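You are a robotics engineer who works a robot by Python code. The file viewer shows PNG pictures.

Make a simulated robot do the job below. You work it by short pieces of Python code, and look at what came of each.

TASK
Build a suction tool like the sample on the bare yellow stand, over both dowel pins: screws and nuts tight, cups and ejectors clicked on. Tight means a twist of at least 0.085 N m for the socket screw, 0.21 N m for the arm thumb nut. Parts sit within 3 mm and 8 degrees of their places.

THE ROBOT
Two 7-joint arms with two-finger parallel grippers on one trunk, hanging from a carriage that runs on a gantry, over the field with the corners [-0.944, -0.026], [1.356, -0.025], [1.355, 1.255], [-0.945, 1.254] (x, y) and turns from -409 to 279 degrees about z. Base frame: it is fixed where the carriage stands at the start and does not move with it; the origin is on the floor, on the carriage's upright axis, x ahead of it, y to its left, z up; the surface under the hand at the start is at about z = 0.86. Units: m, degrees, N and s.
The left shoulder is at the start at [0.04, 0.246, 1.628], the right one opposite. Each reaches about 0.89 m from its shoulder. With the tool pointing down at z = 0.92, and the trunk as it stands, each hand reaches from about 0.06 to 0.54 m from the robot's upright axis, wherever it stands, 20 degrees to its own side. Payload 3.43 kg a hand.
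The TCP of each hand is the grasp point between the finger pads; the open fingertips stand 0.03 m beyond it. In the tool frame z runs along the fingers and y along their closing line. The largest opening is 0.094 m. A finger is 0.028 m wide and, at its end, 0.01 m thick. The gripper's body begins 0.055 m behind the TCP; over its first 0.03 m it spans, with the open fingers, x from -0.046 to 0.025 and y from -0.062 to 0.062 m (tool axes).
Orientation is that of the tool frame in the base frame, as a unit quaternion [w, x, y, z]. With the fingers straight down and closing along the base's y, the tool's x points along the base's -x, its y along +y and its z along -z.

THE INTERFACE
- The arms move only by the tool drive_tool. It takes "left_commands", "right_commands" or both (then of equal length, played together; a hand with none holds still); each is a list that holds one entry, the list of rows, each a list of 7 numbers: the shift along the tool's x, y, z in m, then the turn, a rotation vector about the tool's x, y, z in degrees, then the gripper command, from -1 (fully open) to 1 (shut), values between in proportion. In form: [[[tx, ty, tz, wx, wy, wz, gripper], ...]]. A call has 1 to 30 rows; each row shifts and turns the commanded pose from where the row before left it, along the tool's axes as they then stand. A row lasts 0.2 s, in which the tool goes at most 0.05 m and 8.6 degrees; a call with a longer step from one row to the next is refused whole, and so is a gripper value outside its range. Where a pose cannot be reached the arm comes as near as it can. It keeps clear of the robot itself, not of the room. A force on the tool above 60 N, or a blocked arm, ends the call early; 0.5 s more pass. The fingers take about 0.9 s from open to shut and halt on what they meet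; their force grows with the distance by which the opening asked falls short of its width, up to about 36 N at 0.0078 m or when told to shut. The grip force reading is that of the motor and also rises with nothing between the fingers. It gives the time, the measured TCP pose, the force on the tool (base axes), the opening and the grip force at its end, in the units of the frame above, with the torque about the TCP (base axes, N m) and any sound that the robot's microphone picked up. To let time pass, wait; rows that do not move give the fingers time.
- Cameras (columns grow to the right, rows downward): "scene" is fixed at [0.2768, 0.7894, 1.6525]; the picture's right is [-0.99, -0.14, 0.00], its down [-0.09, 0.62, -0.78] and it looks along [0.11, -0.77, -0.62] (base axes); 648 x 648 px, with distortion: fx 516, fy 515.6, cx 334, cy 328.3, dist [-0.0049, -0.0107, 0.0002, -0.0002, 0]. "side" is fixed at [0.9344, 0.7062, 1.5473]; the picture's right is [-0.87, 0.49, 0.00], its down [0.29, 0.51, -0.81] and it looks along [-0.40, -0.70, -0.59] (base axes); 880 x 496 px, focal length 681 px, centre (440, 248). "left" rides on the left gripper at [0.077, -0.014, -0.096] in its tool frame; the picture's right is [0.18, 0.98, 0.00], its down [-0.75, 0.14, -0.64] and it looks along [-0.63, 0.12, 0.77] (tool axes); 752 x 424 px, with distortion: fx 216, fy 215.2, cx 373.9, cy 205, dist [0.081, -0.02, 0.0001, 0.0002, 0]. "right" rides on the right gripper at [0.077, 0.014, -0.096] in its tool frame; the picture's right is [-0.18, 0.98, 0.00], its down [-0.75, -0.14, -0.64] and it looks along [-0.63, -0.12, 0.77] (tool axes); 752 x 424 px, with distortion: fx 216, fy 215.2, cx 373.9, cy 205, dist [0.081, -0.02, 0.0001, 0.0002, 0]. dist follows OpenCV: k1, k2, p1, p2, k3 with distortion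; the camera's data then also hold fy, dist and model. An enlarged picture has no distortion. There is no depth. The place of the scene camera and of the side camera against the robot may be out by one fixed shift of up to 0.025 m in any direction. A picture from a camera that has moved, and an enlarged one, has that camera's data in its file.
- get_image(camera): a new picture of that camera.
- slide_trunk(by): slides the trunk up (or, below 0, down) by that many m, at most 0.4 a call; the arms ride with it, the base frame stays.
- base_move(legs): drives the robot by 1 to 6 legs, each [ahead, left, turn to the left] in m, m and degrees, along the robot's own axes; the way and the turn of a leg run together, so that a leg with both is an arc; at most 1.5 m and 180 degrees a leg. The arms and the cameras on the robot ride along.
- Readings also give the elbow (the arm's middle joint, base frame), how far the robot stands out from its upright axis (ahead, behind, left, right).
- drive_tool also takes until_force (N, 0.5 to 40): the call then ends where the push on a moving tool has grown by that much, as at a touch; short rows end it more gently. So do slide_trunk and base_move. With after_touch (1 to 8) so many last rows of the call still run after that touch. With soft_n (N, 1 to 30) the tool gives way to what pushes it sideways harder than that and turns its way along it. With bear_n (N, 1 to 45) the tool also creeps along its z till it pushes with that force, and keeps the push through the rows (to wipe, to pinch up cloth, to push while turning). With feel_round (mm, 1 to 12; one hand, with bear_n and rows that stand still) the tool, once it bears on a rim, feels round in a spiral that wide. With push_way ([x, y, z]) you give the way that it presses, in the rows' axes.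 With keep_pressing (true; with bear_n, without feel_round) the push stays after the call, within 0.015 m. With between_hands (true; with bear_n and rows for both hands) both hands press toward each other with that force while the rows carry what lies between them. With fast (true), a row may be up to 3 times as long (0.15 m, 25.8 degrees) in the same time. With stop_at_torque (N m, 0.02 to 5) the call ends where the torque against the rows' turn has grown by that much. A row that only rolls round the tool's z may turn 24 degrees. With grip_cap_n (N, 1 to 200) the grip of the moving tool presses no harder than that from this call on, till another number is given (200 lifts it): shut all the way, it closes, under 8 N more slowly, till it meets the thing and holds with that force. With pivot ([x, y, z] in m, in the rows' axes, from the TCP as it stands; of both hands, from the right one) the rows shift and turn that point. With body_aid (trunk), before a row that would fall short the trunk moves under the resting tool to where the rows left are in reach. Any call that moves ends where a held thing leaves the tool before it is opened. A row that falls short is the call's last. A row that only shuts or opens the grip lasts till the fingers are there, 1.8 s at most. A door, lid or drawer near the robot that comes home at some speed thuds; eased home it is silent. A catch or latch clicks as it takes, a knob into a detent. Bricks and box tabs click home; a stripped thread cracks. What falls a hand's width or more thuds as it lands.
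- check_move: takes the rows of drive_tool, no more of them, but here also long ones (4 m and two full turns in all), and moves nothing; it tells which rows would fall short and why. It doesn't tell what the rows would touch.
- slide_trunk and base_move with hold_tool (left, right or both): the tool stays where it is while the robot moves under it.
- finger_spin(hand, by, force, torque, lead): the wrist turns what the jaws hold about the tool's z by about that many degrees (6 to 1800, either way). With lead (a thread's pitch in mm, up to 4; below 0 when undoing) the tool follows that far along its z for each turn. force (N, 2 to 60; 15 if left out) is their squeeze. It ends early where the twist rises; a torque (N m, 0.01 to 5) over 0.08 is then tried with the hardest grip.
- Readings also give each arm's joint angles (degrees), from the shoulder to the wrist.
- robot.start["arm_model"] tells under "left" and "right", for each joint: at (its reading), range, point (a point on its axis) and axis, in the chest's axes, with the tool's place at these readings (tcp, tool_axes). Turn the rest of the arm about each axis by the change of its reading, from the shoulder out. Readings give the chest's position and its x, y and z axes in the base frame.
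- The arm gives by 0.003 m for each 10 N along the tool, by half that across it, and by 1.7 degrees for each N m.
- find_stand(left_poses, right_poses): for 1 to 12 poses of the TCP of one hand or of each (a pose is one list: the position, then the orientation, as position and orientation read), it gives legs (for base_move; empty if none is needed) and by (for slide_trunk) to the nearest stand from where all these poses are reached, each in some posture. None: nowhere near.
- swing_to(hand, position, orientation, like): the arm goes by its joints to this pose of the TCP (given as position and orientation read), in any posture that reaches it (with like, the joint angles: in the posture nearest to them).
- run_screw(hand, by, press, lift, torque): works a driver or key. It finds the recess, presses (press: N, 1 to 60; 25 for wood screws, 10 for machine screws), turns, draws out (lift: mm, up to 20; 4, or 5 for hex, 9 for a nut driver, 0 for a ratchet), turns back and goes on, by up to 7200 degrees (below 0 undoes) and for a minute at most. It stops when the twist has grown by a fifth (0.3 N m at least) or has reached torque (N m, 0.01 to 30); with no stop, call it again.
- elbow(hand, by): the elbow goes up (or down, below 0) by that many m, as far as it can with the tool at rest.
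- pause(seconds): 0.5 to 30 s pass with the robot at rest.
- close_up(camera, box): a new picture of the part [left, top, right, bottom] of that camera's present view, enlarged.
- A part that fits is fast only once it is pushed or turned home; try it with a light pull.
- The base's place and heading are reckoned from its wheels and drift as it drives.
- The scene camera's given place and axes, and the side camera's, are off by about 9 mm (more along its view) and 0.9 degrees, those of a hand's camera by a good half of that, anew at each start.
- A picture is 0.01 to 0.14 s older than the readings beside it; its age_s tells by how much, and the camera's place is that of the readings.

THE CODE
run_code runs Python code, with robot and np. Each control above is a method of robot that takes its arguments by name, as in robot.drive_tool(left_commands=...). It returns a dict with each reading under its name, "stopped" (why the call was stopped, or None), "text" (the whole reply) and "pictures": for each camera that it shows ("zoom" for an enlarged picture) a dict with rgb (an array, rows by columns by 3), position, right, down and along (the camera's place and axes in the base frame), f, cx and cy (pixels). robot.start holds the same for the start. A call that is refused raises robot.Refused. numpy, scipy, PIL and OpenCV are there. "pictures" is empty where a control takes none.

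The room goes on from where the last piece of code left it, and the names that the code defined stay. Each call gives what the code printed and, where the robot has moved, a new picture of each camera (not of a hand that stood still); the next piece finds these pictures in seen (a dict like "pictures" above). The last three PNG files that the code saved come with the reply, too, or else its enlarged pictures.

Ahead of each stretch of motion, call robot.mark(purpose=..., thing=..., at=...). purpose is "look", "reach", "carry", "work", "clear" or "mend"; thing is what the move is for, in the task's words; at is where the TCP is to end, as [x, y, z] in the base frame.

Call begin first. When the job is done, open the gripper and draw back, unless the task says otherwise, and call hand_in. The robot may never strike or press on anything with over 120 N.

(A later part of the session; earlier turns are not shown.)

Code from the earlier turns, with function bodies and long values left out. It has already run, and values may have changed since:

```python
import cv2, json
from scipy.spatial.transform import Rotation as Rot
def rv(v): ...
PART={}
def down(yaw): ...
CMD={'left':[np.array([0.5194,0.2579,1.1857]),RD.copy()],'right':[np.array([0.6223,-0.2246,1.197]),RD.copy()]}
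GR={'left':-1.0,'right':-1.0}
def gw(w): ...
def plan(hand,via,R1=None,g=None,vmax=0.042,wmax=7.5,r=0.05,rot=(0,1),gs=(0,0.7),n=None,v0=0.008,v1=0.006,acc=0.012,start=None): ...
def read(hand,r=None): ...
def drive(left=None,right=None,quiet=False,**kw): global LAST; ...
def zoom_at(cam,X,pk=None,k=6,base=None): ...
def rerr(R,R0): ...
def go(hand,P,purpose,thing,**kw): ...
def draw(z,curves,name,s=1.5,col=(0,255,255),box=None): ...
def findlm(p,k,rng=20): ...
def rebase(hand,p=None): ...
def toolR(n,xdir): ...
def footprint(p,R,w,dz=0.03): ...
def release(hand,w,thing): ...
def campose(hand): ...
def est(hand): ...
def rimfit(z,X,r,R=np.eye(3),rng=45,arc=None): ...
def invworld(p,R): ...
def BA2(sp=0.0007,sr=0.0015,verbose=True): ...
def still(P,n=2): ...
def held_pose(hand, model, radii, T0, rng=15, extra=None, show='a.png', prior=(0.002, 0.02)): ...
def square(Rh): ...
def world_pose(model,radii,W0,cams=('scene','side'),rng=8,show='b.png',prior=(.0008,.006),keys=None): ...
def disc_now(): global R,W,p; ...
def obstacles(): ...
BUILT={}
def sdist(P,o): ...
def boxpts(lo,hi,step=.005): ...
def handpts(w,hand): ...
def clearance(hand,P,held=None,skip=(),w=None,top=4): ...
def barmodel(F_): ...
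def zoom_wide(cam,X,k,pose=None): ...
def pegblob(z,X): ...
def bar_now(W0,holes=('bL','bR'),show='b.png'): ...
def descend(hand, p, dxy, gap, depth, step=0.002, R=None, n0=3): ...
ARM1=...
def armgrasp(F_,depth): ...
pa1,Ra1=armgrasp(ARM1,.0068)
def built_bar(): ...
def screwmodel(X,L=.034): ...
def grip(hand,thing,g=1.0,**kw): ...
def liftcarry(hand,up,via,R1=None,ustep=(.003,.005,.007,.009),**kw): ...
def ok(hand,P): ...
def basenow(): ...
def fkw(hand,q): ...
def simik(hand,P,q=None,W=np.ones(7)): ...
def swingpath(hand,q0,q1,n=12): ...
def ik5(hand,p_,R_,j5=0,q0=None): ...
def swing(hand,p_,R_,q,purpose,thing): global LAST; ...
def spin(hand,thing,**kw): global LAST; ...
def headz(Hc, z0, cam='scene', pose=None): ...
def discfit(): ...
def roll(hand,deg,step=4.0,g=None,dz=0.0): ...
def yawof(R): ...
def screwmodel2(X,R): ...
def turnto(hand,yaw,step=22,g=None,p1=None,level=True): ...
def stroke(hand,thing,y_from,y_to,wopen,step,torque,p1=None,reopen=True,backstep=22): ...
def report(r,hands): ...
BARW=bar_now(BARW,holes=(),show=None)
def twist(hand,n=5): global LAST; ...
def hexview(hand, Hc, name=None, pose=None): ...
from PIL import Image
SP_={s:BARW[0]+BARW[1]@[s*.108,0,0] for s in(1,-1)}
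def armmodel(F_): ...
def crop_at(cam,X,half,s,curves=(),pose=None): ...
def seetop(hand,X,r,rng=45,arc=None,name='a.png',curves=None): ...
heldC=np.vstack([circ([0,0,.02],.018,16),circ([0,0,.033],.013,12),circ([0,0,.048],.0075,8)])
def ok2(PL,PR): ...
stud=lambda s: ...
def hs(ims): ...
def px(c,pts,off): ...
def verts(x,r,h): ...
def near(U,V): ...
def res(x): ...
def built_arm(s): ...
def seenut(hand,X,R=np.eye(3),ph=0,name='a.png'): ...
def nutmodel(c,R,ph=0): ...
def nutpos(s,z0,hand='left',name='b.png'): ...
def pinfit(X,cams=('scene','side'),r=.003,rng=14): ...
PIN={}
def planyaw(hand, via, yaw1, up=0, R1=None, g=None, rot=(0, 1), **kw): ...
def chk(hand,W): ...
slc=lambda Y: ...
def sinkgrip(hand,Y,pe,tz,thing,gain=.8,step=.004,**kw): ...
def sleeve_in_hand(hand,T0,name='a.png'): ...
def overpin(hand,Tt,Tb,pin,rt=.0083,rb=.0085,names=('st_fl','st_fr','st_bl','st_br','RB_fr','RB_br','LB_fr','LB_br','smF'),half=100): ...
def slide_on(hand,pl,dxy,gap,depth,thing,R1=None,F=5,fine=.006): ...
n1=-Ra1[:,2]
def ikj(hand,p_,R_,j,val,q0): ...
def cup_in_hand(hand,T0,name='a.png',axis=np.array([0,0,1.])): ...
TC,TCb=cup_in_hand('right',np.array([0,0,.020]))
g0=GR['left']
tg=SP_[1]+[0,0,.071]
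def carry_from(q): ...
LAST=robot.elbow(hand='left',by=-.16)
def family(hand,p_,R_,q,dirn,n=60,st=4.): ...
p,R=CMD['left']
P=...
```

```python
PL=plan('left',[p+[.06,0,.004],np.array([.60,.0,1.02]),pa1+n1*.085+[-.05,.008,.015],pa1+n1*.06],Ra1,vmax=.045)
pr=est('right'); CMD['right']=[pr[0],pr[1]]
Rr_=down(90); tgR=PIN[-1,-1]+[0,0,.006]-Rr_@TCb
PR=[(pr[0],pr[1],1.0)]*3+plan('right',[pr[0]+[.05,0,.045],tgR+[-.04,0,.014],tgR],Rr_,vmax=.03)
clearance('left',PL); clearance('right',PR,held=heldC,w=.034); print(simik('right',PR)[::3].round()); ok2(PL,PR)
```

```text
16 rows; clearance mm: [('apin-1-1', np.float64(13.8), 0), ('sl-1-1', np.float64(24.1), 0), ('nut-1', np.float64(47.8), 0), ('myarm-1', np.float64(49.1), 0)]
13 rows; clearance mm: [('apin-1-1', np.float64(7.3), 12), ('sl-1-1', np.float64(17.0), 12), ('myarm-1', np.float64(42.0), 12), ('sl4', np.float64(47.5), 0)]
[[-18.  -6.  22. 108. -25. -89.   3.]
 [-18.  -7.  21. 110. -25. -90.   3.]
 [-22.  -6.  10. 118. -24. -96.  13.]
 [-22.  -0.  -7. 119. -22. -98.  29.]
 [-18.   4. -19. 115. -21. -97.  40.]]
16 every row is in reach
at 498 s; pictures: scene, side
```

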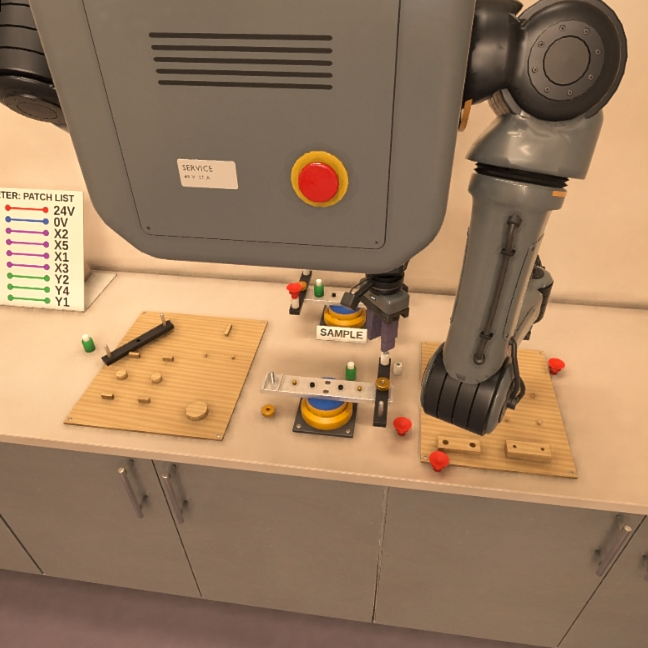

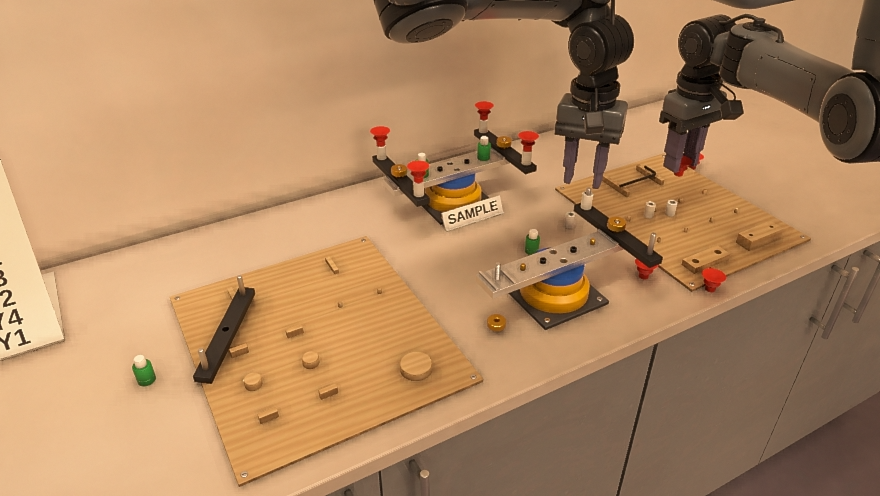

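```python
robot.mark(purpose='carry',thing='suction cup 1 to its pin (right hand); left hand to the second black arm',at=[round(float(x),4) for x in tgR])
drive(left=PL,right=PR); print(LAST['left_elbow'])
qa=np.array(LAST['left_joint angles']); Fm=family('left',*CMD['left'],qa,-1,n=80); i=Fm[:,9].argmin(); print(Fm[0].round(2),Fm[i].round(2),Fm[:i+1,4].min())
if Fm[i,2]>0 and Fm[:i+1,4].min()>-82:
    robot.mark(purpose='reach',thing='second black arm',at=[round(float(x),4) for x in pa1])
    LAST=robot.elbow(hand='left',by=float(round(Fm[i,9]+.003-LAST['left_elbow'][2],3))); report(LAST,['left','right']); print(LAST['left_elbow'])
```

```text
left pos [ 0.8741 -0.0534  0.9685] err [1.8 2.3 3.4] [-0.11 -0.33  0.  ] F [0.5, 0.1, 0.1] T [0.0, 0.0, 0.01] w 0.0337 ff 0.2 q [61, 66, -113, 88, -36, -12, 74]
right pos [0.2967 0.0114 1.0358] err [-0.4 -0.4  0.9] [ 0.16  0.   -0.33] F [1.5, 0.4, -0.4] T [0.04, 0.01, 0.0] w 0.0333 ff 36.5 q [-18, 4, -18, 115, -21, -97, 40]
t 501.6 chest [-0.4  0.   3.4] []
[0.9563, 0.126, 1.4561]
[  60.9    66.   -113.3    88.4   -36.    -11.7    73.6     0.96    0.12
    1.46] [ -1.7   -2.49  38.2   89.53 -11.89 -83.58 -62.3    0.66   0.25   1.21] -71.13585158797393
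left pos [ 0.8738 -0.0535  0.9688] err [1.5 2.2 3.7] [-0.11 -0.33  0.  ] F [0.5, -0.4, -0.8] T [-0.03, -0.01, 0.0] w 0.0337 ff 0.1 q [-6, 34, 9, 82, -71, -54, 26]
right pos [0.2969 0.0115 1.0357] err [-0.2 -0.3  0.8] [ 0.16  0.   -0.33] F [0.6, 0.0, 0.1] T [0.04, 0.03, -0.01] w 0.0333 ff 36.0 q [-18, 4, -18, 115, -21, -97, 40]
t 504.8 chest [-0.3  0.   3. ] ['left hand out of reach, approached as far as the arm can: row 1']
[0.8511, 0.2579, 1.2616]
at 505 s; pictures: scene, right, left, side
```

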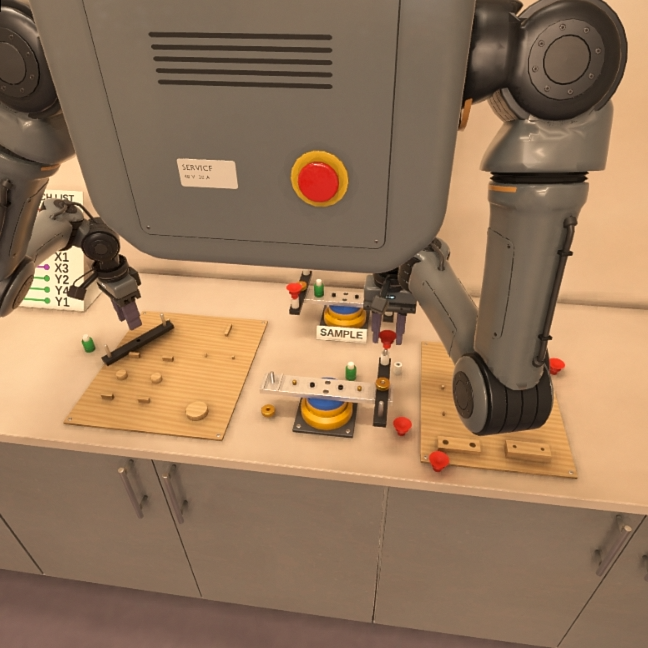

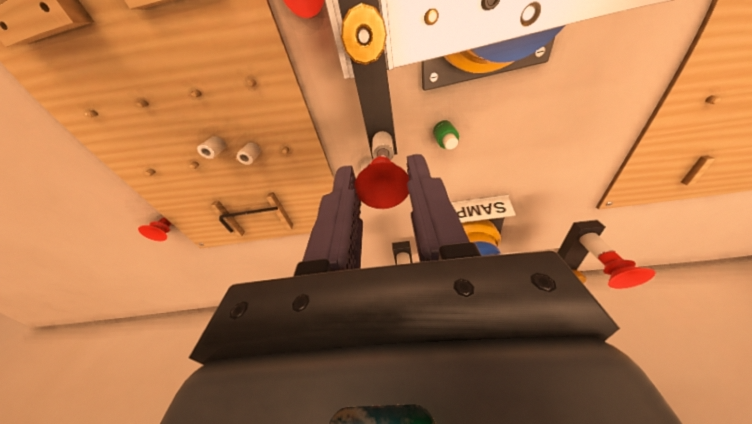

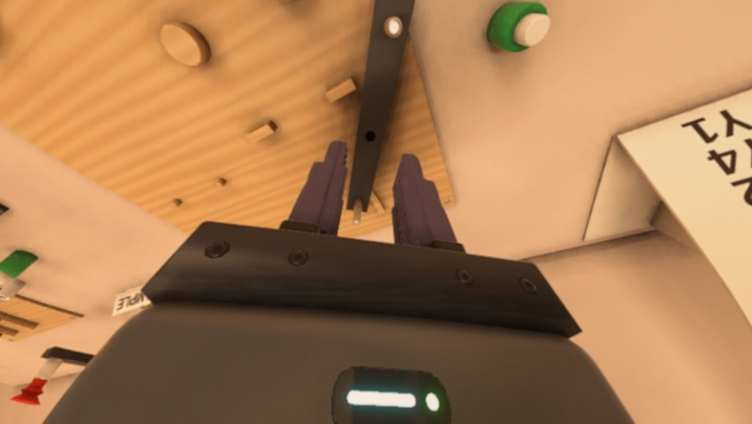

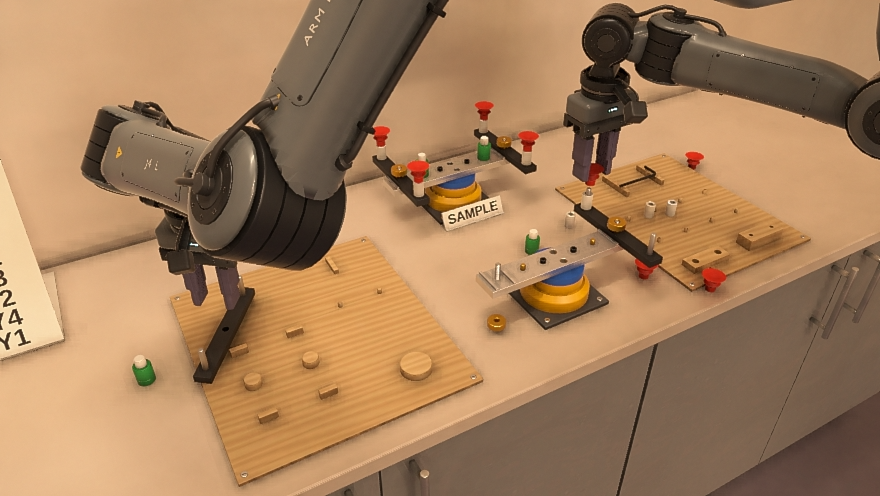

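```python
LAST=robot.elbow(hand='left',by=-.052); report(LAST,['left']); print(LAST['left_elbow'])
carry_from(np.array(LAST['left_joint angles']))
PIN[-1,-1],im=pinfit(SP_[-1]+[-.0005,-.072,.048],cams=('scene','side'))
pr,B=overpin('right',TC,TCb,PIN[-1,-1],rt=.018,rb=.0077)
Image.fromarray(im).save('a.png')
```

```text
left pos [ 0.8739 -0.0537  0.969 ] err [1.6 2.  3.9] [-0.16 -0.23 -0.16] F [-0.4, 0.1, -0.1] T [0.02, 0.02, -0.01] w 0.0337 ff 0.1 q [-2, 10, 36, 83, -65, -77, -7]
t 506.2 chest [-0.2  0.   2.6] []
[0.7352, 0.2524, 1.2157]
   carry end [-22.   9. -22. 114. -52. -90.  75.] min j5 -73.0 j6 -91.0
  scene [ 0.37 -0.09  0.  ] 1.0 0.82
  side [-0.15 -0.22  0.  ] 1.0 0.23
pin [0.29 0.22 0.28] [ 0.4 -0.  -0.3  0.5  0.9]
R47 used {'st_bl': 0.2, 'st_br': 0.1, 'RB_br': 0.1, 'LB_br': 0.1} 
  true [0.2954 0.0107 1.0355] vs read [-1.6 -0.8 -0.2] vs cmd [-1.74 -1.1   0.6 ] [ 0.1   0.08 -0.37]
bottom vs pin [-2.11 -1.23  6.31]
at 506 s; pictures: scene, side, b.png, a.png
```

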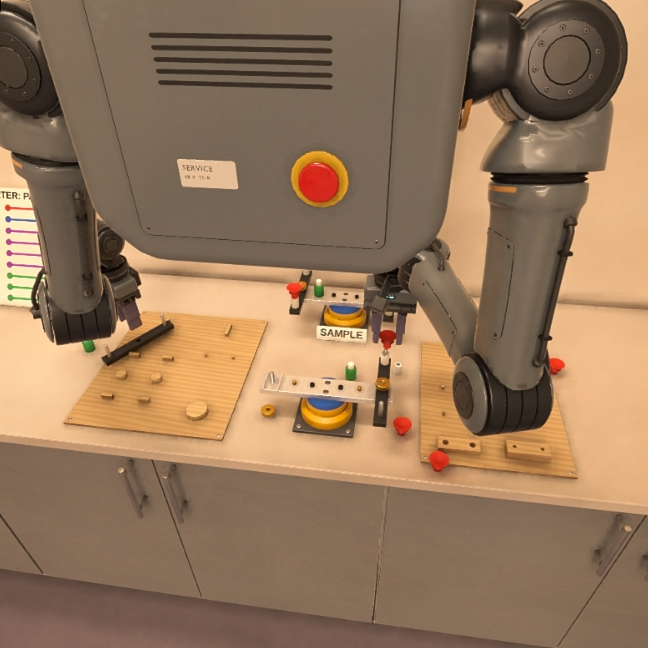

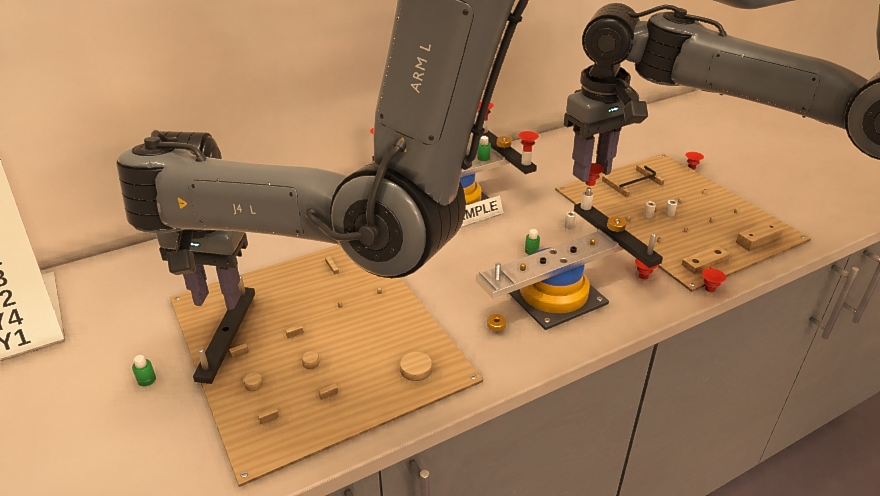

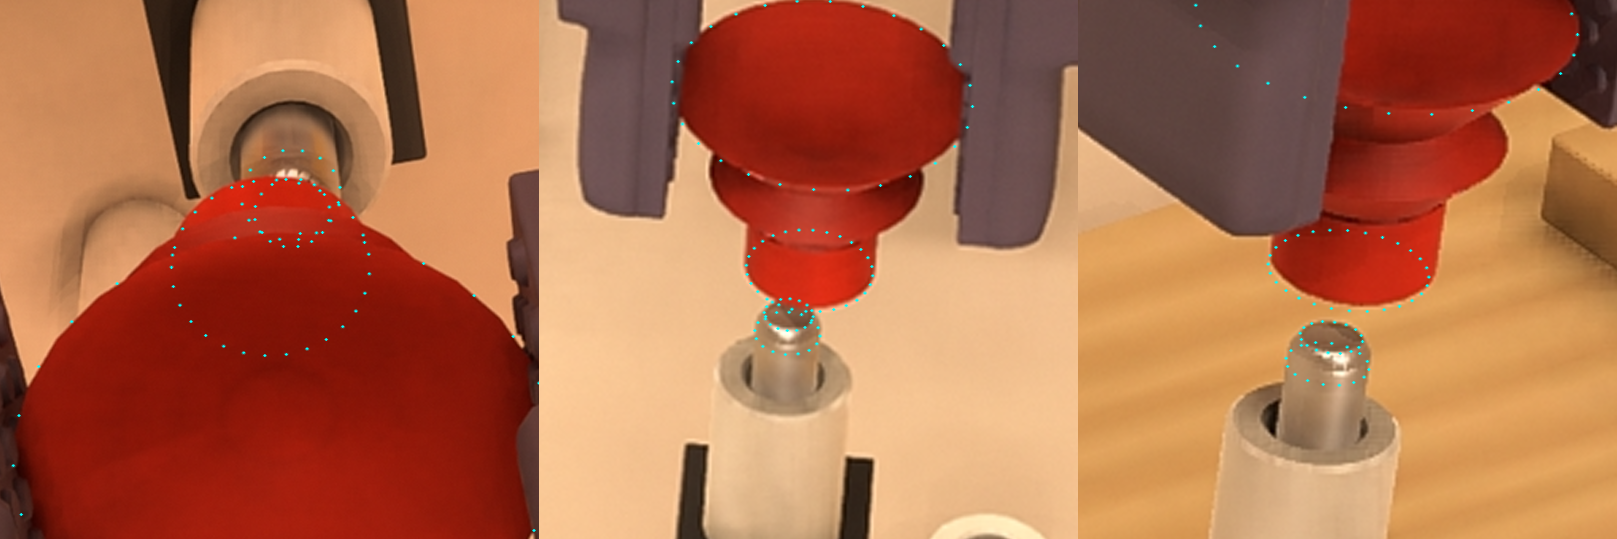

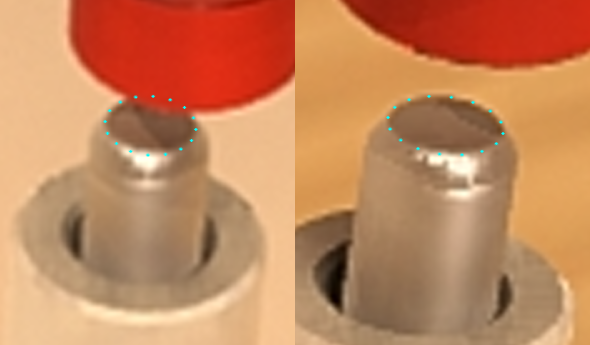

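```python
R1=(down(yawof(pr[1]))@pr[1].T)@CMD['right'][1]
r=slide_on('right',pr,[.0019,.0011],.0066,.011,'suction cup 1',R1,F=5,fine=.02)
print([l for l in r['text'].split('\n') if 'sound' in l.lower() or 'click' in l.lower()])
pr,B=overpin('right',TC,TCb,PIN[-1,-1],rt=.018,rb=.0077)
```

```text
STOPPED: stopped in row 7 (right hand): the force on the tool changed by as much as was asked; the commanded pose now lies on the row's line, as far along as t
right pos [0.3    0.0141 1.0291] err [ 2.7  2.3 11.2] [-0.31  0.    0.24] F [0.3, -0.2, -0.2] T [-0.01, -0.02, 0.03] w 0.0333 ff 35.9 q [-18, 5, -20, 114, -21, -96, 41]
t 508.1 chest [-0.4  0.   2.6] []
[]
R48 used {'st_br': 0.2, 'RB_br': 0.1, 'LB_br': 0.2} 
  true [0.2991 0.0142 1.0286] vs read [-0.9  0.  -0.5] vs cmd [ 1.77  2.34 10.71] [-0.3   0.04  0.14]
bottom vs pin [ 1.68  1.8  -0.57]
at 508 s; pictures: scene, right, side, b.png
```

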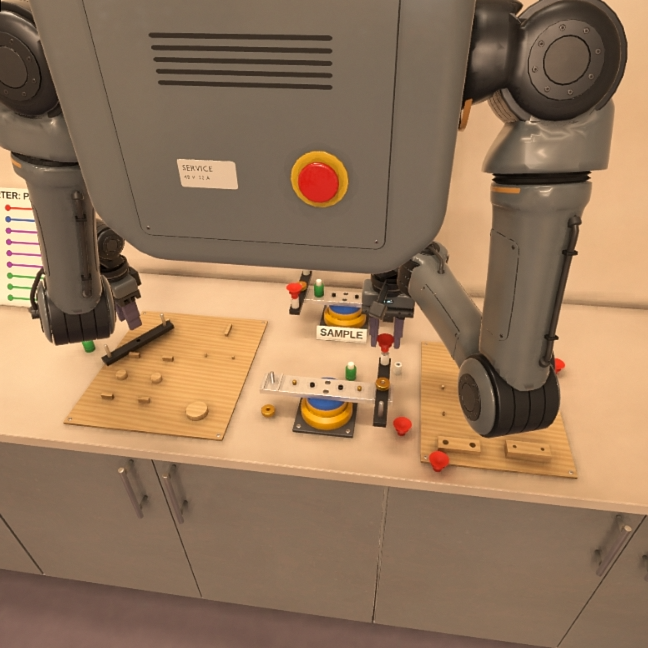

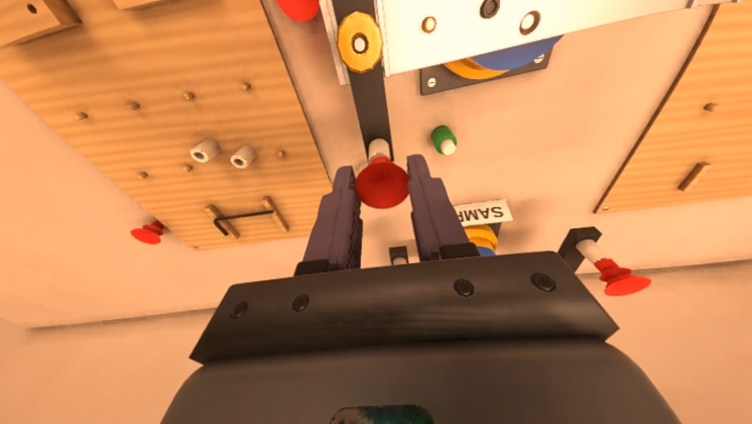

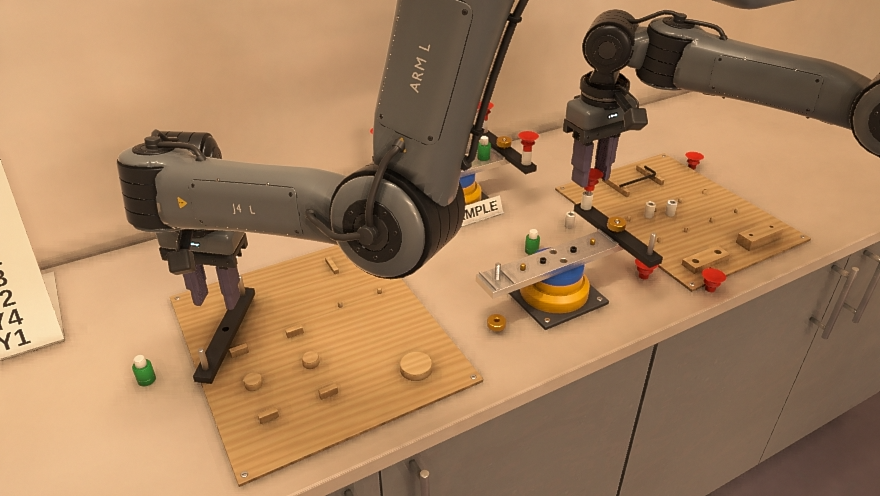

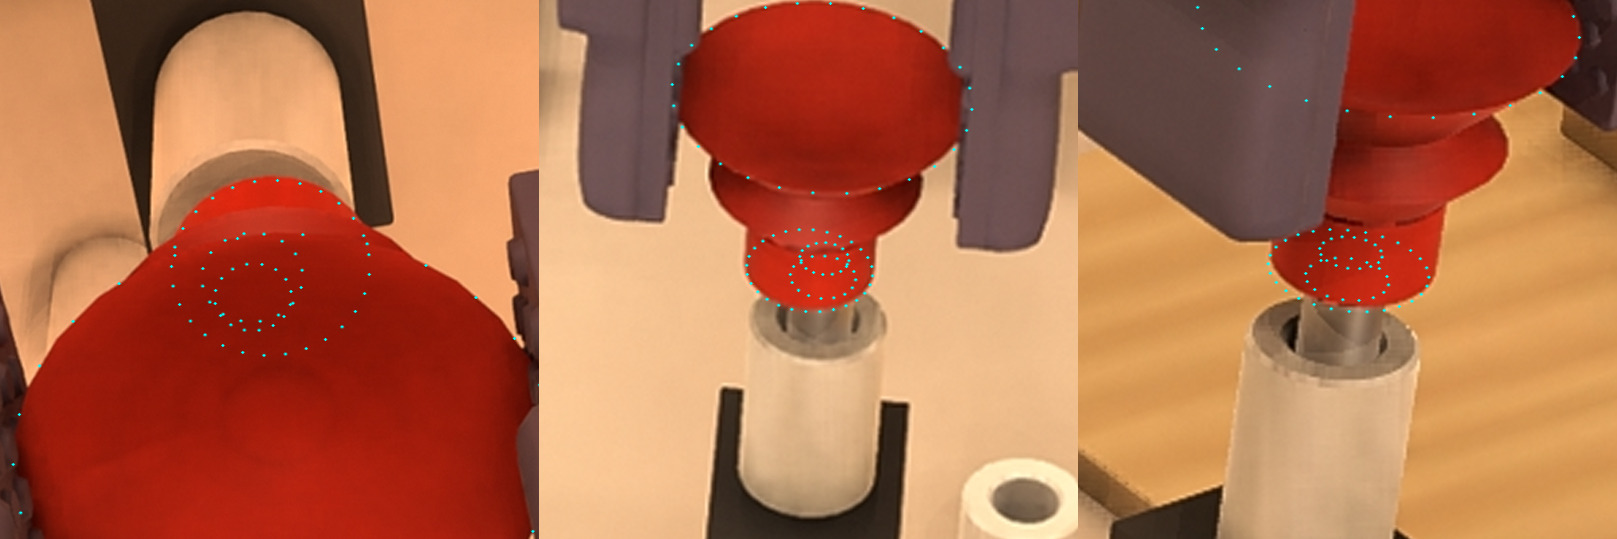

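```python
def reseat(hand,pl,d,depth,thing,F=5,step=.0015,up=.0003):
    rebase(hand,pl[0]); p,R=CMD[hand]; d=np.r_[d,0]; g=GR[hand]; n=int(np.ceil(depth/step))
    P=[(p+d*.5+[0,0,up],R,g),(p+d+[0,0,up],R,g),(p+d,R,g)]+[(p+d-[0,0,depth*i/n],R,g) for i in range(1,n+1)]
    return go(hand,P,'carry',thing,until_force=F)
r=reseat('right',pr,[-.0014,-.0015],.0105,'suction cup 1')
pr,B=overpin('right',TC,TCb,PIN[-1,-1],rt=.018,rb=.0077)
```

```text
right pos [0.2979 0.0114 1.0182] err [ 0.2 -1.2  0.1] [-0.07  0.08  0.24] F [-1.0, -1.0, 4.5] T [0.03, -0.01, 0.07] w 0.0333 ff 35.8 q [-18, 5, -20, 113, -21, -94, 40]
t 510.4 chest [-0.6 -0.1  2.7] ['heard: snap']
R49 used {'st_bl': 1.0, 'st_br': 0.5, 'RB_br': 0.5, 'LB_br': 0.9} 
  true [0.2975 0.0121 1.0181] vs read [-0.4  0.6 -0.1] vs cmd [-0.18 -0.6   0.  ] [-0.39 -0.03  0.1 ]
bottom vs pin [  0.15  -0.38 -11.06]
at 510 s; pictures: scene, right, side, b.png
```

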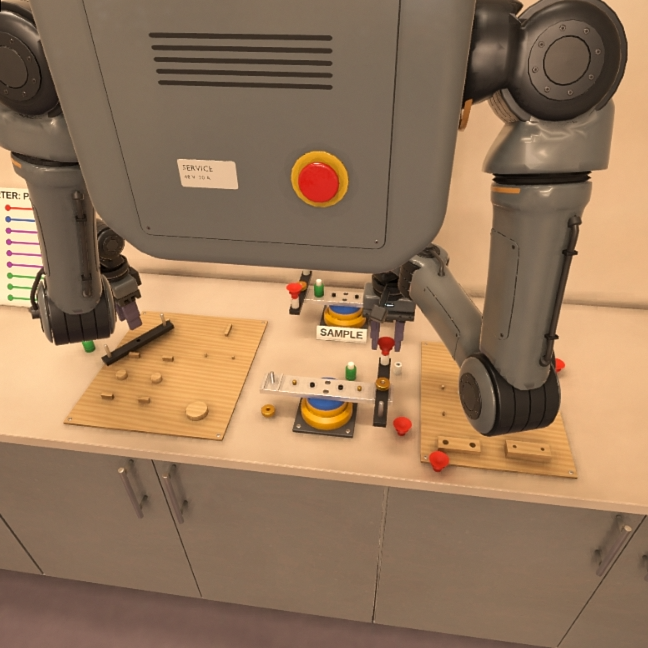

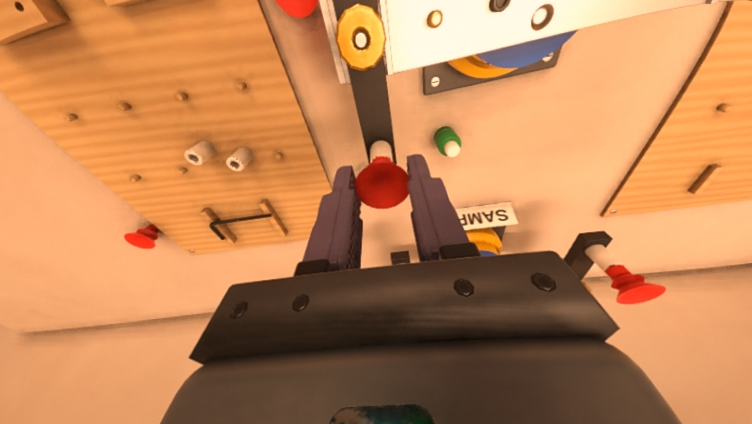

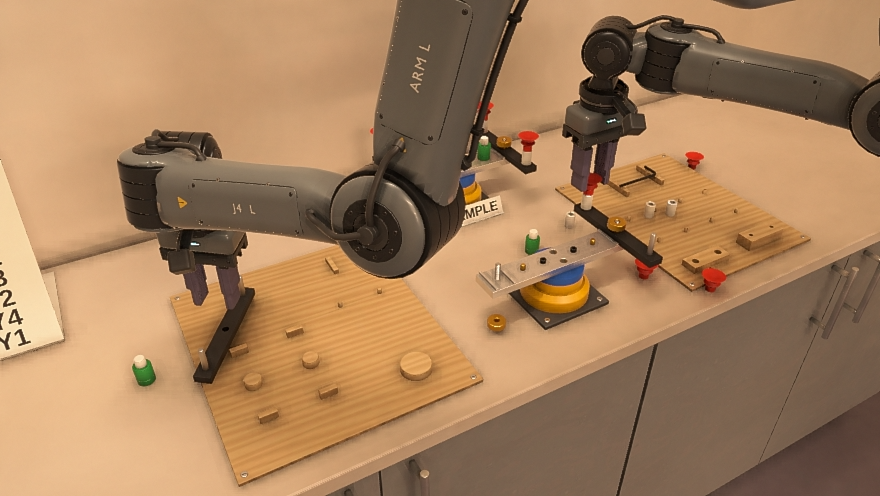

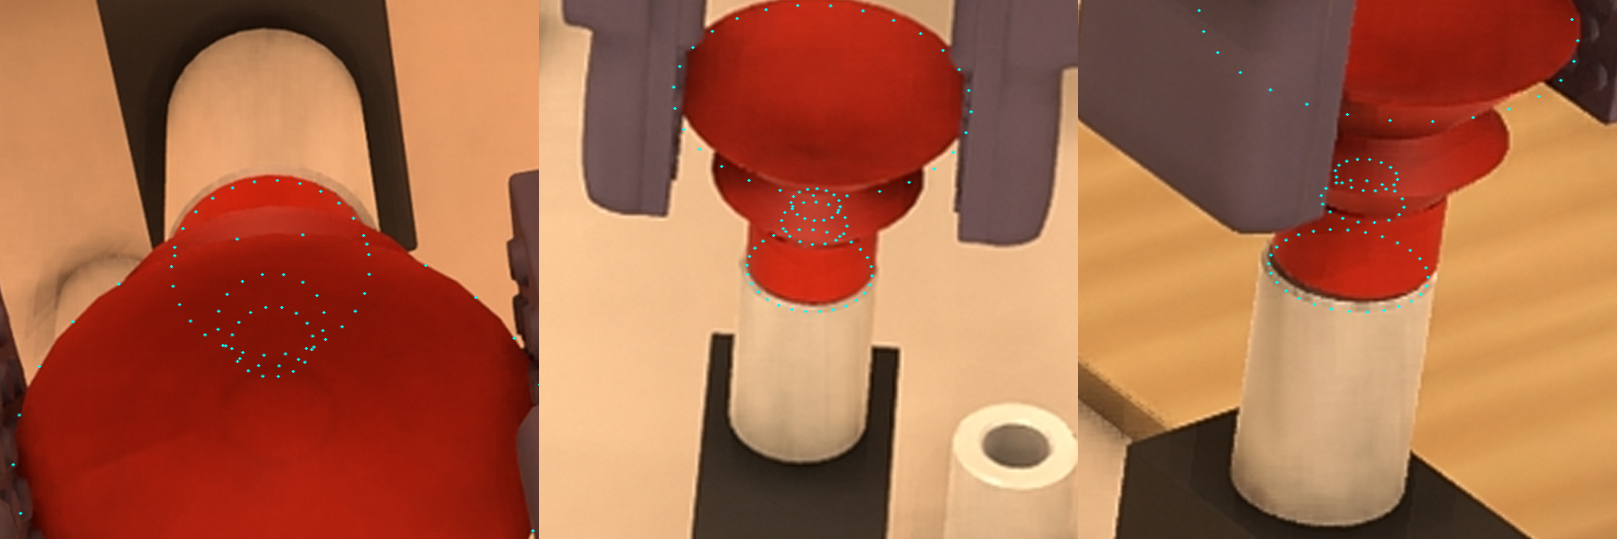

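```python
def pull(hand,thing,F0,want=3.0):
    p,R=CMD[hand]; dz=(F0+want)*.0003; g=GR[hand]; z0=read(hand)[0][2]
    P=[(p+[0,0,dz*a],R,g) for a in(.5,1,1,1)]
    r=go(hand,P,'work',thing,nocheck=True); print('asked up',round(dz*1000,2),'rose',round((read(hand)[0][2]-z0)*1000,2)); return r
r=pull('right','suction cup 1',4.5)
pr,B=overpin('right',TC,TCb,PIN[-1,-1],rt=.018,rb=.0077)
```

```text
right pos [0.2979 0.0114 1.0182] err [ 0.2 -1.2 -2.1] [-0.07  0.08  0.08] F [-1.34, -1.78, -2.4] T [-0.12, 0.08, 0.06] w 0.0333 ff 36.1 q [-18, 5, -20, 113, -20, -94, 40]
t 511.2 chest [-0.6 -0.1  2.5] []
asked up 2.25 rose 0.0
R50 used {'st_bl': 1.2, 'st_br': 0.6, 'RB_br': 0.5, 'LB_br': 0.9} 
  true [0.2975 0.0121 1.018 ] vs read [-0.3  0.7 -0.2] vs cmd [-0.11 -0.55 -2.32] [-0.47 -0.01  0.01]
bottom vs pin [  0.2   -0.4  -11.13]
at 511 s; pictures: scene, side, b.png
```

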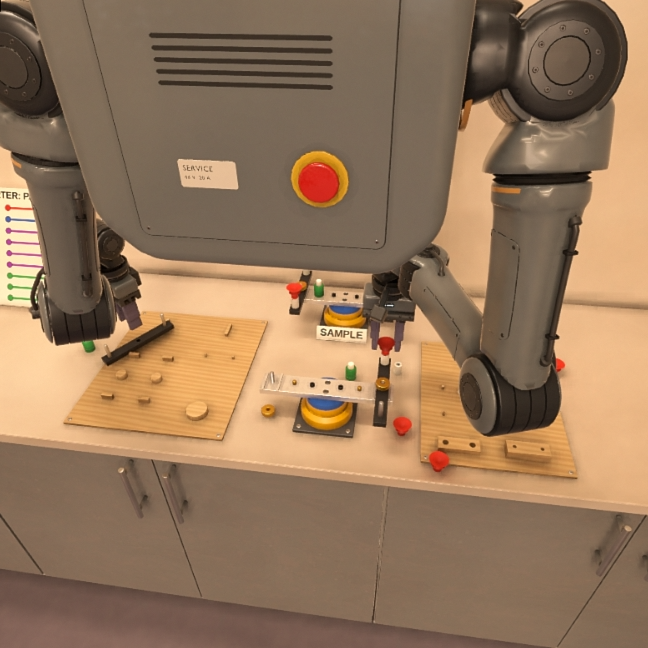

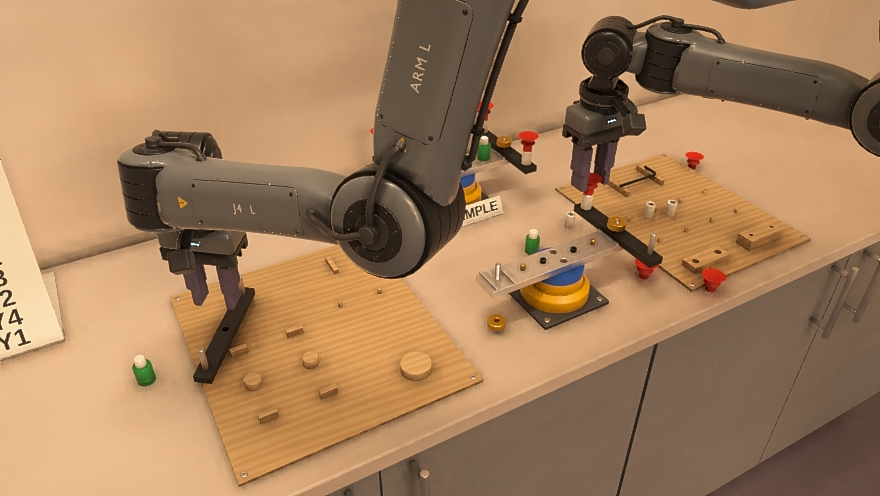

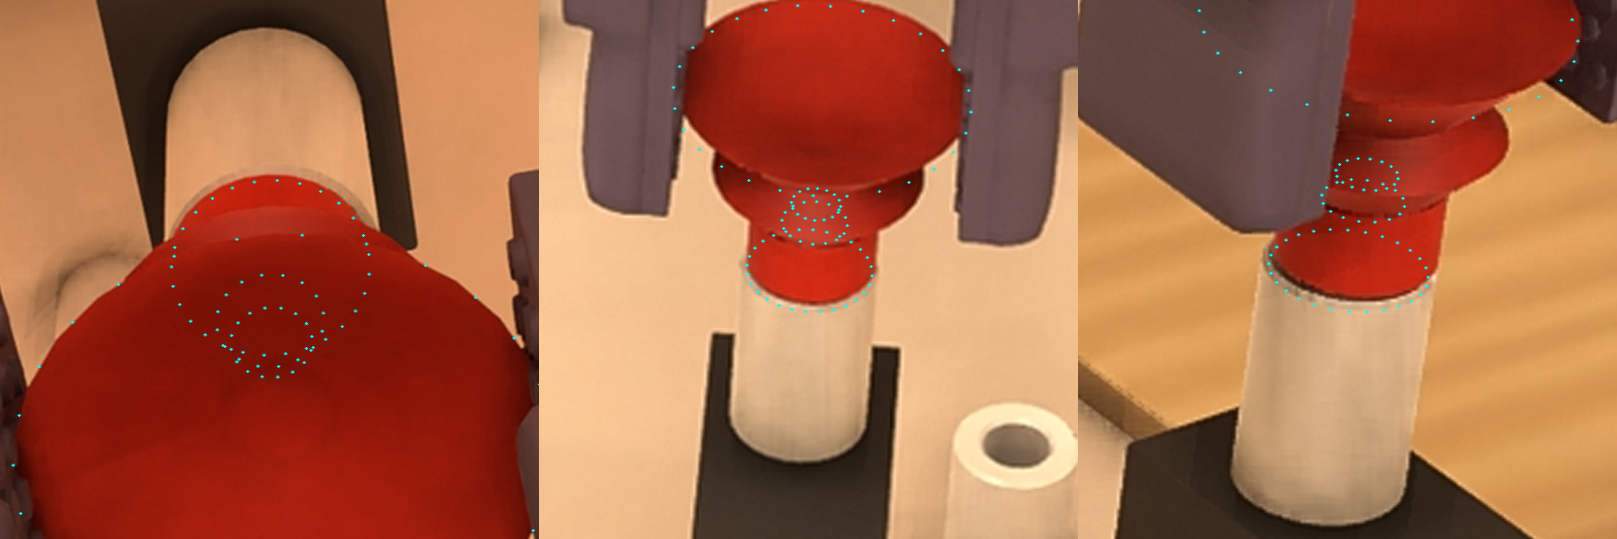

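```python
def built_cup(s,sy):
    X=PIN[s,sy]; BUILT['mycup%d%d'%(s,sy)]=('c',X+[0,0,.0185],.018,.010); BUILT['mycupb%d%d'%(s,sy)]=('c',X+[0,0,.009],.013,.02)
built_cup(-1,-1)
def tiltR(yaw,th):
    # tool leaning by th about its closing axis; th>0 leans the hand away from its camera side
    xd=np.array([np.cos(np.radians(yaw)),np.sin(np.radians(yaw)),0]); return toolR(np.array([0,0,1])*np.cos(np.radians(th))-xd*np.sin(np.radians(th)),xd)
def clr(hand,p_,R_,w,skip=()):
    X=p_+handpts(w,hand)@R_.T; X=np.vstack([X,p_+boxpts((-.046,-.062,-.14),(.03,.062,-.085),.015)@R_.T,p_+boxpts((.02,-.03,-.15),(.09,.03,-.11),.015)@R_.T])
    b=sorted((round(sdist(X,o).min()*1000,1),k) for k,o in obstacles().items() if k not in skip); return b[:3]
for nm,dz,w in(('sl2',.018,.027),('cup2',.020,.048),('ej1',.003,.034)):
    print(nm)
    for yw,th in((0,0),(0,12),(0,20),(20,20),(-20,20),(30,0),(45,0),(-20,0)):
        R_=tiltR(yw,th); print('  ',yw,th,clr('right',PART[nm]-R_[:,2]*dz,R_,w,skip=(nm,'table')))
```

```text
sl2
   0 0 [(np.float64(-7.5), 'mycupb-1-1'), (np.float64(-3.4), 'sl-1-1'), (np.float64(1.1), 'apin-1-1')]
   0 12 [(np.float64(3.3), 'mycup-1-1'), (np.float64(8.4), 'mycupb-1-1'), (np.float64(11.1), 'sl-1-1')]
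   0 20 [(np.float64(18.1), 'mycup-1-1'), (np.float64(19.4), 'mycupb-1-1'), (np.float64(21.8), 'sl-1-1')]
   20 20 [(np.float64(24.2), 'smcup-11'), (np.float64(26.5), 'smarm-1'), (np.float64(28.5), 'mycup-1-1')]
   -20 20 [(np.float64(-2.2), 'mycup-1-1'), (np.float64(0.6), 'mycupb-1-1'), (np.float64(2.6), 'sl-1-1')]
   30 0 [(np.float64(10.6), 'mycup-1-1'), (np.float64(15.5), 'mycupb-1-1'), (np.float64(19.4), 'myarm-1')]
   45 0 [(np.float64(2.9), 'mycup-1-1'), (np.float64(7.9), 'mycupb-1-1'), (np.float64(12.1), 'smcup-11')]
   -20 0 [(np.float64(-2.3), 'mycupb-1-1'), (np.float64(1.8), 'mycup-1-1'), (np.float64(2.9), 'sl-1-1')]
cup2
   0 0 [(np.float64(5.5), 'nut-1'), (np.float64(7.0), 'mybar'), (np.float64(14.7), 'apin-11')]
   0 12 [(np.float64(13.6), 'mybar'), (np.float64(21.9), 'nut-1'), (np.float64(25.4), 'myarm-1')]
   0 20 [(np.float64(17.3), 'mybar'), (np.float64(30.2), 'myarm-1'), (np.float64(30.5), 'RB')]
   20 20 [(np.float64(4.5), 'mybar'), (np.float64(17.1), 'myarm-1'), (np.float64(18.9), 'nut-1')]
   -20 20 [(np.float64(17.1), 'myarm-1'), (np.float64(20.1), 'RB'), (np.float64(25.3), 'mybar')]
   30 0 [(np.float64(-5.1), 'mybar'), (np.float64(-2.6), 'nut-1'), (np.float64(-2.5), 'myarm-1')]
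   45 0 [(np.float64(-5.1), 'mybar'), (np.float64(-3.3), 'myarm-1'), (np.float64(-0.4), 'nut-1')]
   -20 0 [(np.float64(-0.4), 'apin-11'), (np.float64(3.0), 'myarm-1'), (np.float64(14.5), 'nut-1')]
ej1
   0 0 [(np.float64(8.7), 'mycup-1-1'), (np.float64(13.6), 'mycupb-1-1'), (np.float64(18.4), 'sl-1-1')]
   0 12 [(np.float64(-3.4), 'mycupb-1-1'), (np.float64(-0.9), 'mycup-1-1'), (np.float64(3.4), 'sl-1-1')]
   0 20 [(np.float64(-6.7), 'mycupb-1-1'), (np.float64(-4.6), 'sl-1-1'), (np.float64(-3.8), 'mycup-1-1')]
   20 20 [(np.float64(-6.1), 'mycupb-1-1'), (np.float64(-6.1), 'sl-1-1'), (np.float64(-4.3), 'myarm-1')]
   -20 20 [(np.float64(-8.5), 'mycupb-1-1'), (np.float64(-3.8), 'mycup-1-1'), (np.float64(-0.1), 'sl-1-1')]
   30 0 [(np.float64(-6.1), 'mycupb-1-1'), (np.float64(-1.8), 'sl-1-1'), (np.float64(1.0), 'mycup-1-1')]
   45 0 [(np.float64(1.0), 'mycup-1-1'), (np.float64(3.2), 'mycupb-1-1'), (np.float64(8.6), 'sl-1-1')]
   -20 0 [(np.float64(17.1), 'mycup-1-1'), (np.float64(22.1), 'mycupb-1-1'), (np.float64(23.9), 'myarm-1')]
at 511 s; pictures: none, as the robot has not moved
```

```python
pl=est('left'); print('est-cmd',((pl[0]-CMD['left'][0])*1000).round(2),rerr(pl[1],Ra1))
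z=zoom_at('left',ARM1[0],pl); Yh,o_,e_=rimfit(z,ARM1[0],.0047,ARM1[1],rng=25); print('hole',((Yh-ARM1[0])*1000).round(2),o_,e_)
Xp=ARM1[0]+ARM1[1]@[.072,0,.036]; z2=zoom_at('left',Xp,pl); Y2,o_,e_=rimfit(z2,Xp,.003,ARM1[1],rng=30); print('pin',((Y2-Xp)*1000).round(2),o_,e_)
Image.fromarray(np.hstack([draw(z,armmodel(ARM1),None,s=1),draw(z2,armmodel(ARM1),None,s=1)])).save('a.png')
rebase('right'); p,R=CMD['right']; S2=PART['sl2']; Rs2=tiltR(15,18); a2=-Rs2[:,2]; g0=GR['right']; GR['right']=gw(.048)
PR=liftcarry('right',.016,[p+[-.03,-.025,.024],S2+a2*.13,S2+a2*.036],Rs2,g=gw(.027),rot=(0,.66),gs=(.3,.8),r=.03,ustep=(.006,.01))
clearance('right',PR,top=6); print(simik('right',PR)[::3].round()); ok('right',PR); GR['right']=g0
```

```text
est-cmd [1.   1.89 4.37] [-0.11 -0.28 -0.13]
hole [-0.4   0.45 -0.03] 1.0 1.1055997836845182
pin [ 0.65  1.24 -0.08] 0.9791666666666666 1.9804767425846759
16 rows; clearance mm: [('mycup-1-1', np.float64(5.2), 0), ('sl2', np.float64(7.7), 15), ('mycupb-1-1', np.float64(10.3), 0), ('apin-1-1', np.float64(21.9), 0), ('smcup-11', np.float64(25.0), 15), ('sl-1-1', np.float64(25.7), 0)]
[[ -18.    5.  -19.  113.  -20.  -95.   40.]
 [ -18.   -2.  -12.  114.  -16.  -99.   40.]
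 [ -15.   -8.   -3.  110.   -9. -101.   44.]
 [ -10.  -13.    5.  104.   -2. -100.   49.]
 [  -7.  -17.   12.   96.    6.  -94.   56.]
 [  -6.  -18.   13.   85.    5.  -84.   56.]]
16 right hand would fall short: row 14, 15, 16 (row 14: the arm would meet the robot's body; short by 0.032 m and 0.0 degrees; another posture of the arm reaches the last pose; with body_aid the robot lo
at 511 s; pictures: scene, side, a.png
```

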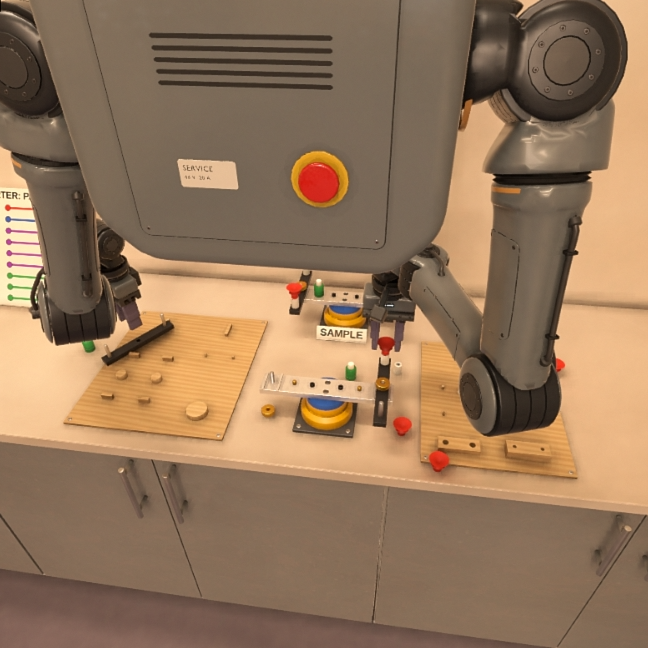

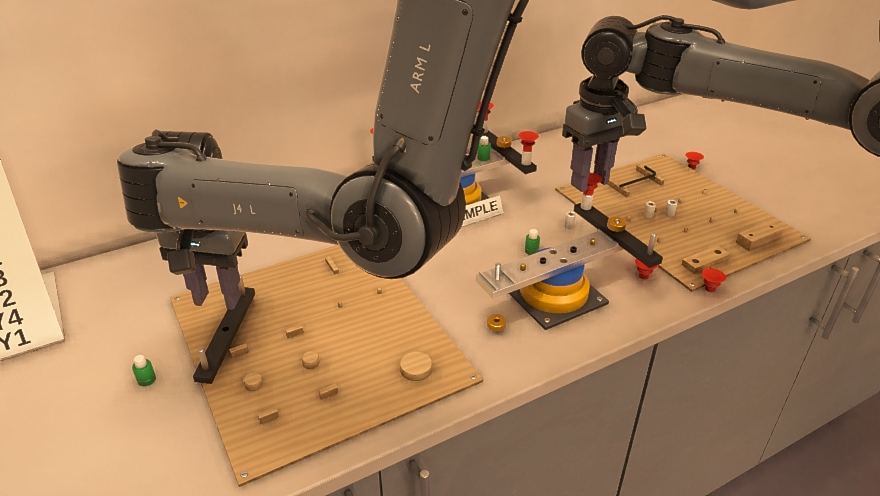

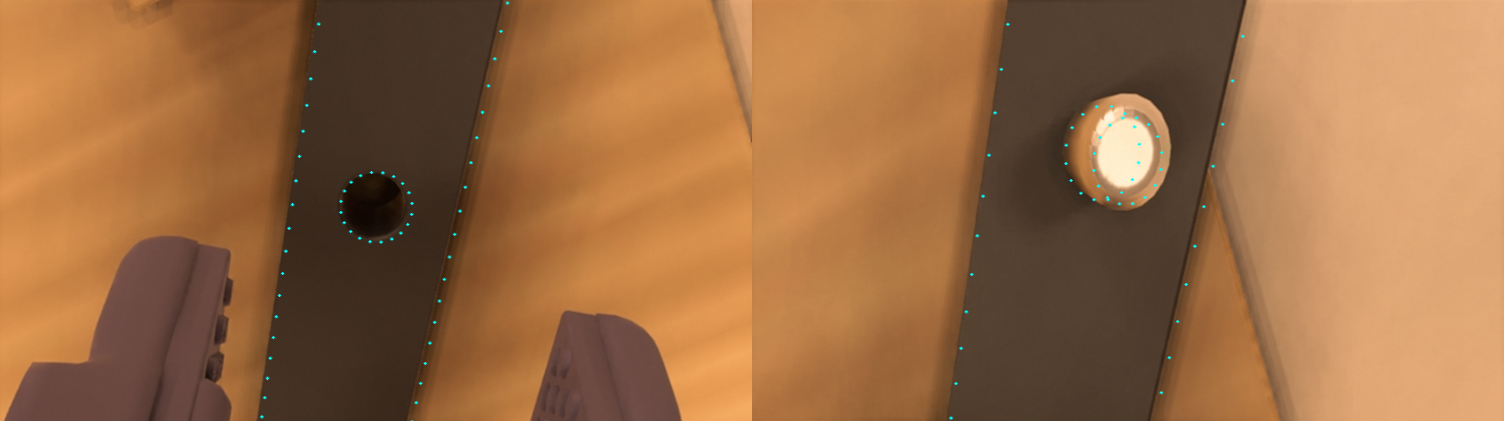

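```python
C2=PART['cup2']; E1=PART['ej1']; NP=PIN[-1,1]; PEG={s:BARW[0]+BARW[1]@[s*.064,0,.009] for s in(1,-1)}
def seqR(Rs,Rp,Rc,Rq):
    a=lambda R_:-R_[:,2]
    def mid(A,B): return A@rv(Rot.from_matrix(A.T@B).as_rotvec()*.5)
    return [(p+[0,0,.016],R),(p+[-.03,-.025,.024],mid(R,mid(R,Rs))),(S2+a(Rs)*.13,Rs),(S2+a(Rs)*.018,Rs),(S2+a(Rs)*.13,Rs),([.23,.07,1.035],mid(Rs,Rp)),(NP+[0,0,.032]+a(Rp)*.018,Rp),(NP+[0,0,-.011]+a(Rp)*.018,Rp),(NP+[0,0,.02]+a(Rp)*.018,Rp),(C2+a(Rc)*.14,Rc),(C2+a(Rc)*.02,Rc),(C2+a(Rc)*.15,Rc),(NP+[0,0,.036]+a(Rq)*.02,Rq),(NP+[0,0,.018]+a(Rq)*.02,Rq)]
def dense(W,n=3):
    out=[];pp,RR_=CMD['right']
    for p_,R_ in W:
        w=Rot.from_matrix(RR_.T@R_).as_rotvec()
        out+=[(pp+(np.array(p_)-pp)*i/n,RR_@rv(w*i/n),0) for i in range(1,n+1)]; pp,RR_=np.array(p_),R_
    return out
for (y1,t1),(y2,t2) in(((30,8),(0,10)),((28,4),(0,8)),((195,-22),(180,-20)),((200,-18),(175,-20))):
    Rs=tiltR(y1,t1); Rc=tiltR(y2,t2); W=seqR(Rs,tiltR((y1+y2)/2,t1),Rc,Rc)
    print((y1,t1),(y2,t2),clr('right',S2-Rs[:,2]*.018,Rs,.027,('sl2','table'))[:2],clr('right',C2-Rc[:,2]*.02,Rc,.048,('cup2','table'))[:2]); chk('right',W)
    Q=simik('right',dense(W))[2::3]; print(Q[[3,7,10,13]].round().astype(int).tolist())
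```

```text
(30, 8) (0, 10) [(np.float64(18.6), 'mycup-1-1'), (np.float64(21.6), 'smcup-11')] [(np.float64(12.7), 'mybar'), (np.float64(19.2), 'nut-1')]
right hand would fall short: row 10, 11, 12 (row 10: the arm would meet the robot's body; short by 0.02 m and 4.0 degrees; another posture of the arm reaches the last pose; with body_aid the robot looks for a place from which the rows are in reach)
[[-7, -7, -4, 83, 1, -79, 63], [-42, 8, -22, 121, 7, -78, 90], [-37, -17, 4, 105, 3, -68, 73], [-47, 5, -21, 127, 11, -78, 96]]
(28, 4) (0, 8) [(np.float64(15.9), 'mycup-1-1'), (np.float64(20.9), 'mycupb-1-1')] [(np.float64(11.8), 'mybar'), (np.float64(16.5), 'nut-1')]
every row is in reach
[[-8, -3, -11, 84, 2, -78, 70], [-36, 20, -34, 121, 10, -79, 104], [-37, -11, -2, 105, 4, -68, 81], [-43, 13, -26, 127, 13, -79, 105]]
(195, -22) (180, -20) [(np.float64(17.2), 'mycupb-1-1'), (np.float64(19.1), 'mycup-1-1')] [(np.float64(17.3), 'mybar'), (np.float64(18.4), 'nut-1')]
right hand would fall short: row 3, 4, 5, 7, 8, 9, 10, 11, 12, 13, 14 (row 3: the arm would meet the robot's body; short by 0.039 m and 38.0 degrees; another posture of the arm reaches the last pose; with body_aid the robot looks for a place from which the rows are in reach)
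[[-1, -10, 19, 74, -51, -78, -74], [-37, -21, 20, 115, -77, -76, -50], [11, -30, 86, 75, -154, -116, -16], [-19, -39, 47, 116, -132, -89, -14]]
(200, -18) (175, -20) [(np.float64(15.8), 'mycupb-1-1'), (np.float64(17.0), 'mycup-1-1')] [(np.float64(19.4), 'mybar'), (np.float64(19.5), 'apin-11')]
right hand would fall short: row 4, 5, 7, 8, 9, 10, 11, 12, 13, 14 (row 4: the arm would meet the robot's body; short by 0.107 m and 0.0 degrees; another posture of the arm reaches the last pose; with body_aid the robot looks for a place from which the rows are in reach)
[[-1, -6, 11, 75, -51, -77, -71], [-40, -3, 3, 118, -64, -71, -40], [-34, -11, 16, 101, -46, -63, -62], [-13, -43, 56, 116, -142, -91, -6]]
at 511 s; pictures: scene, side
```

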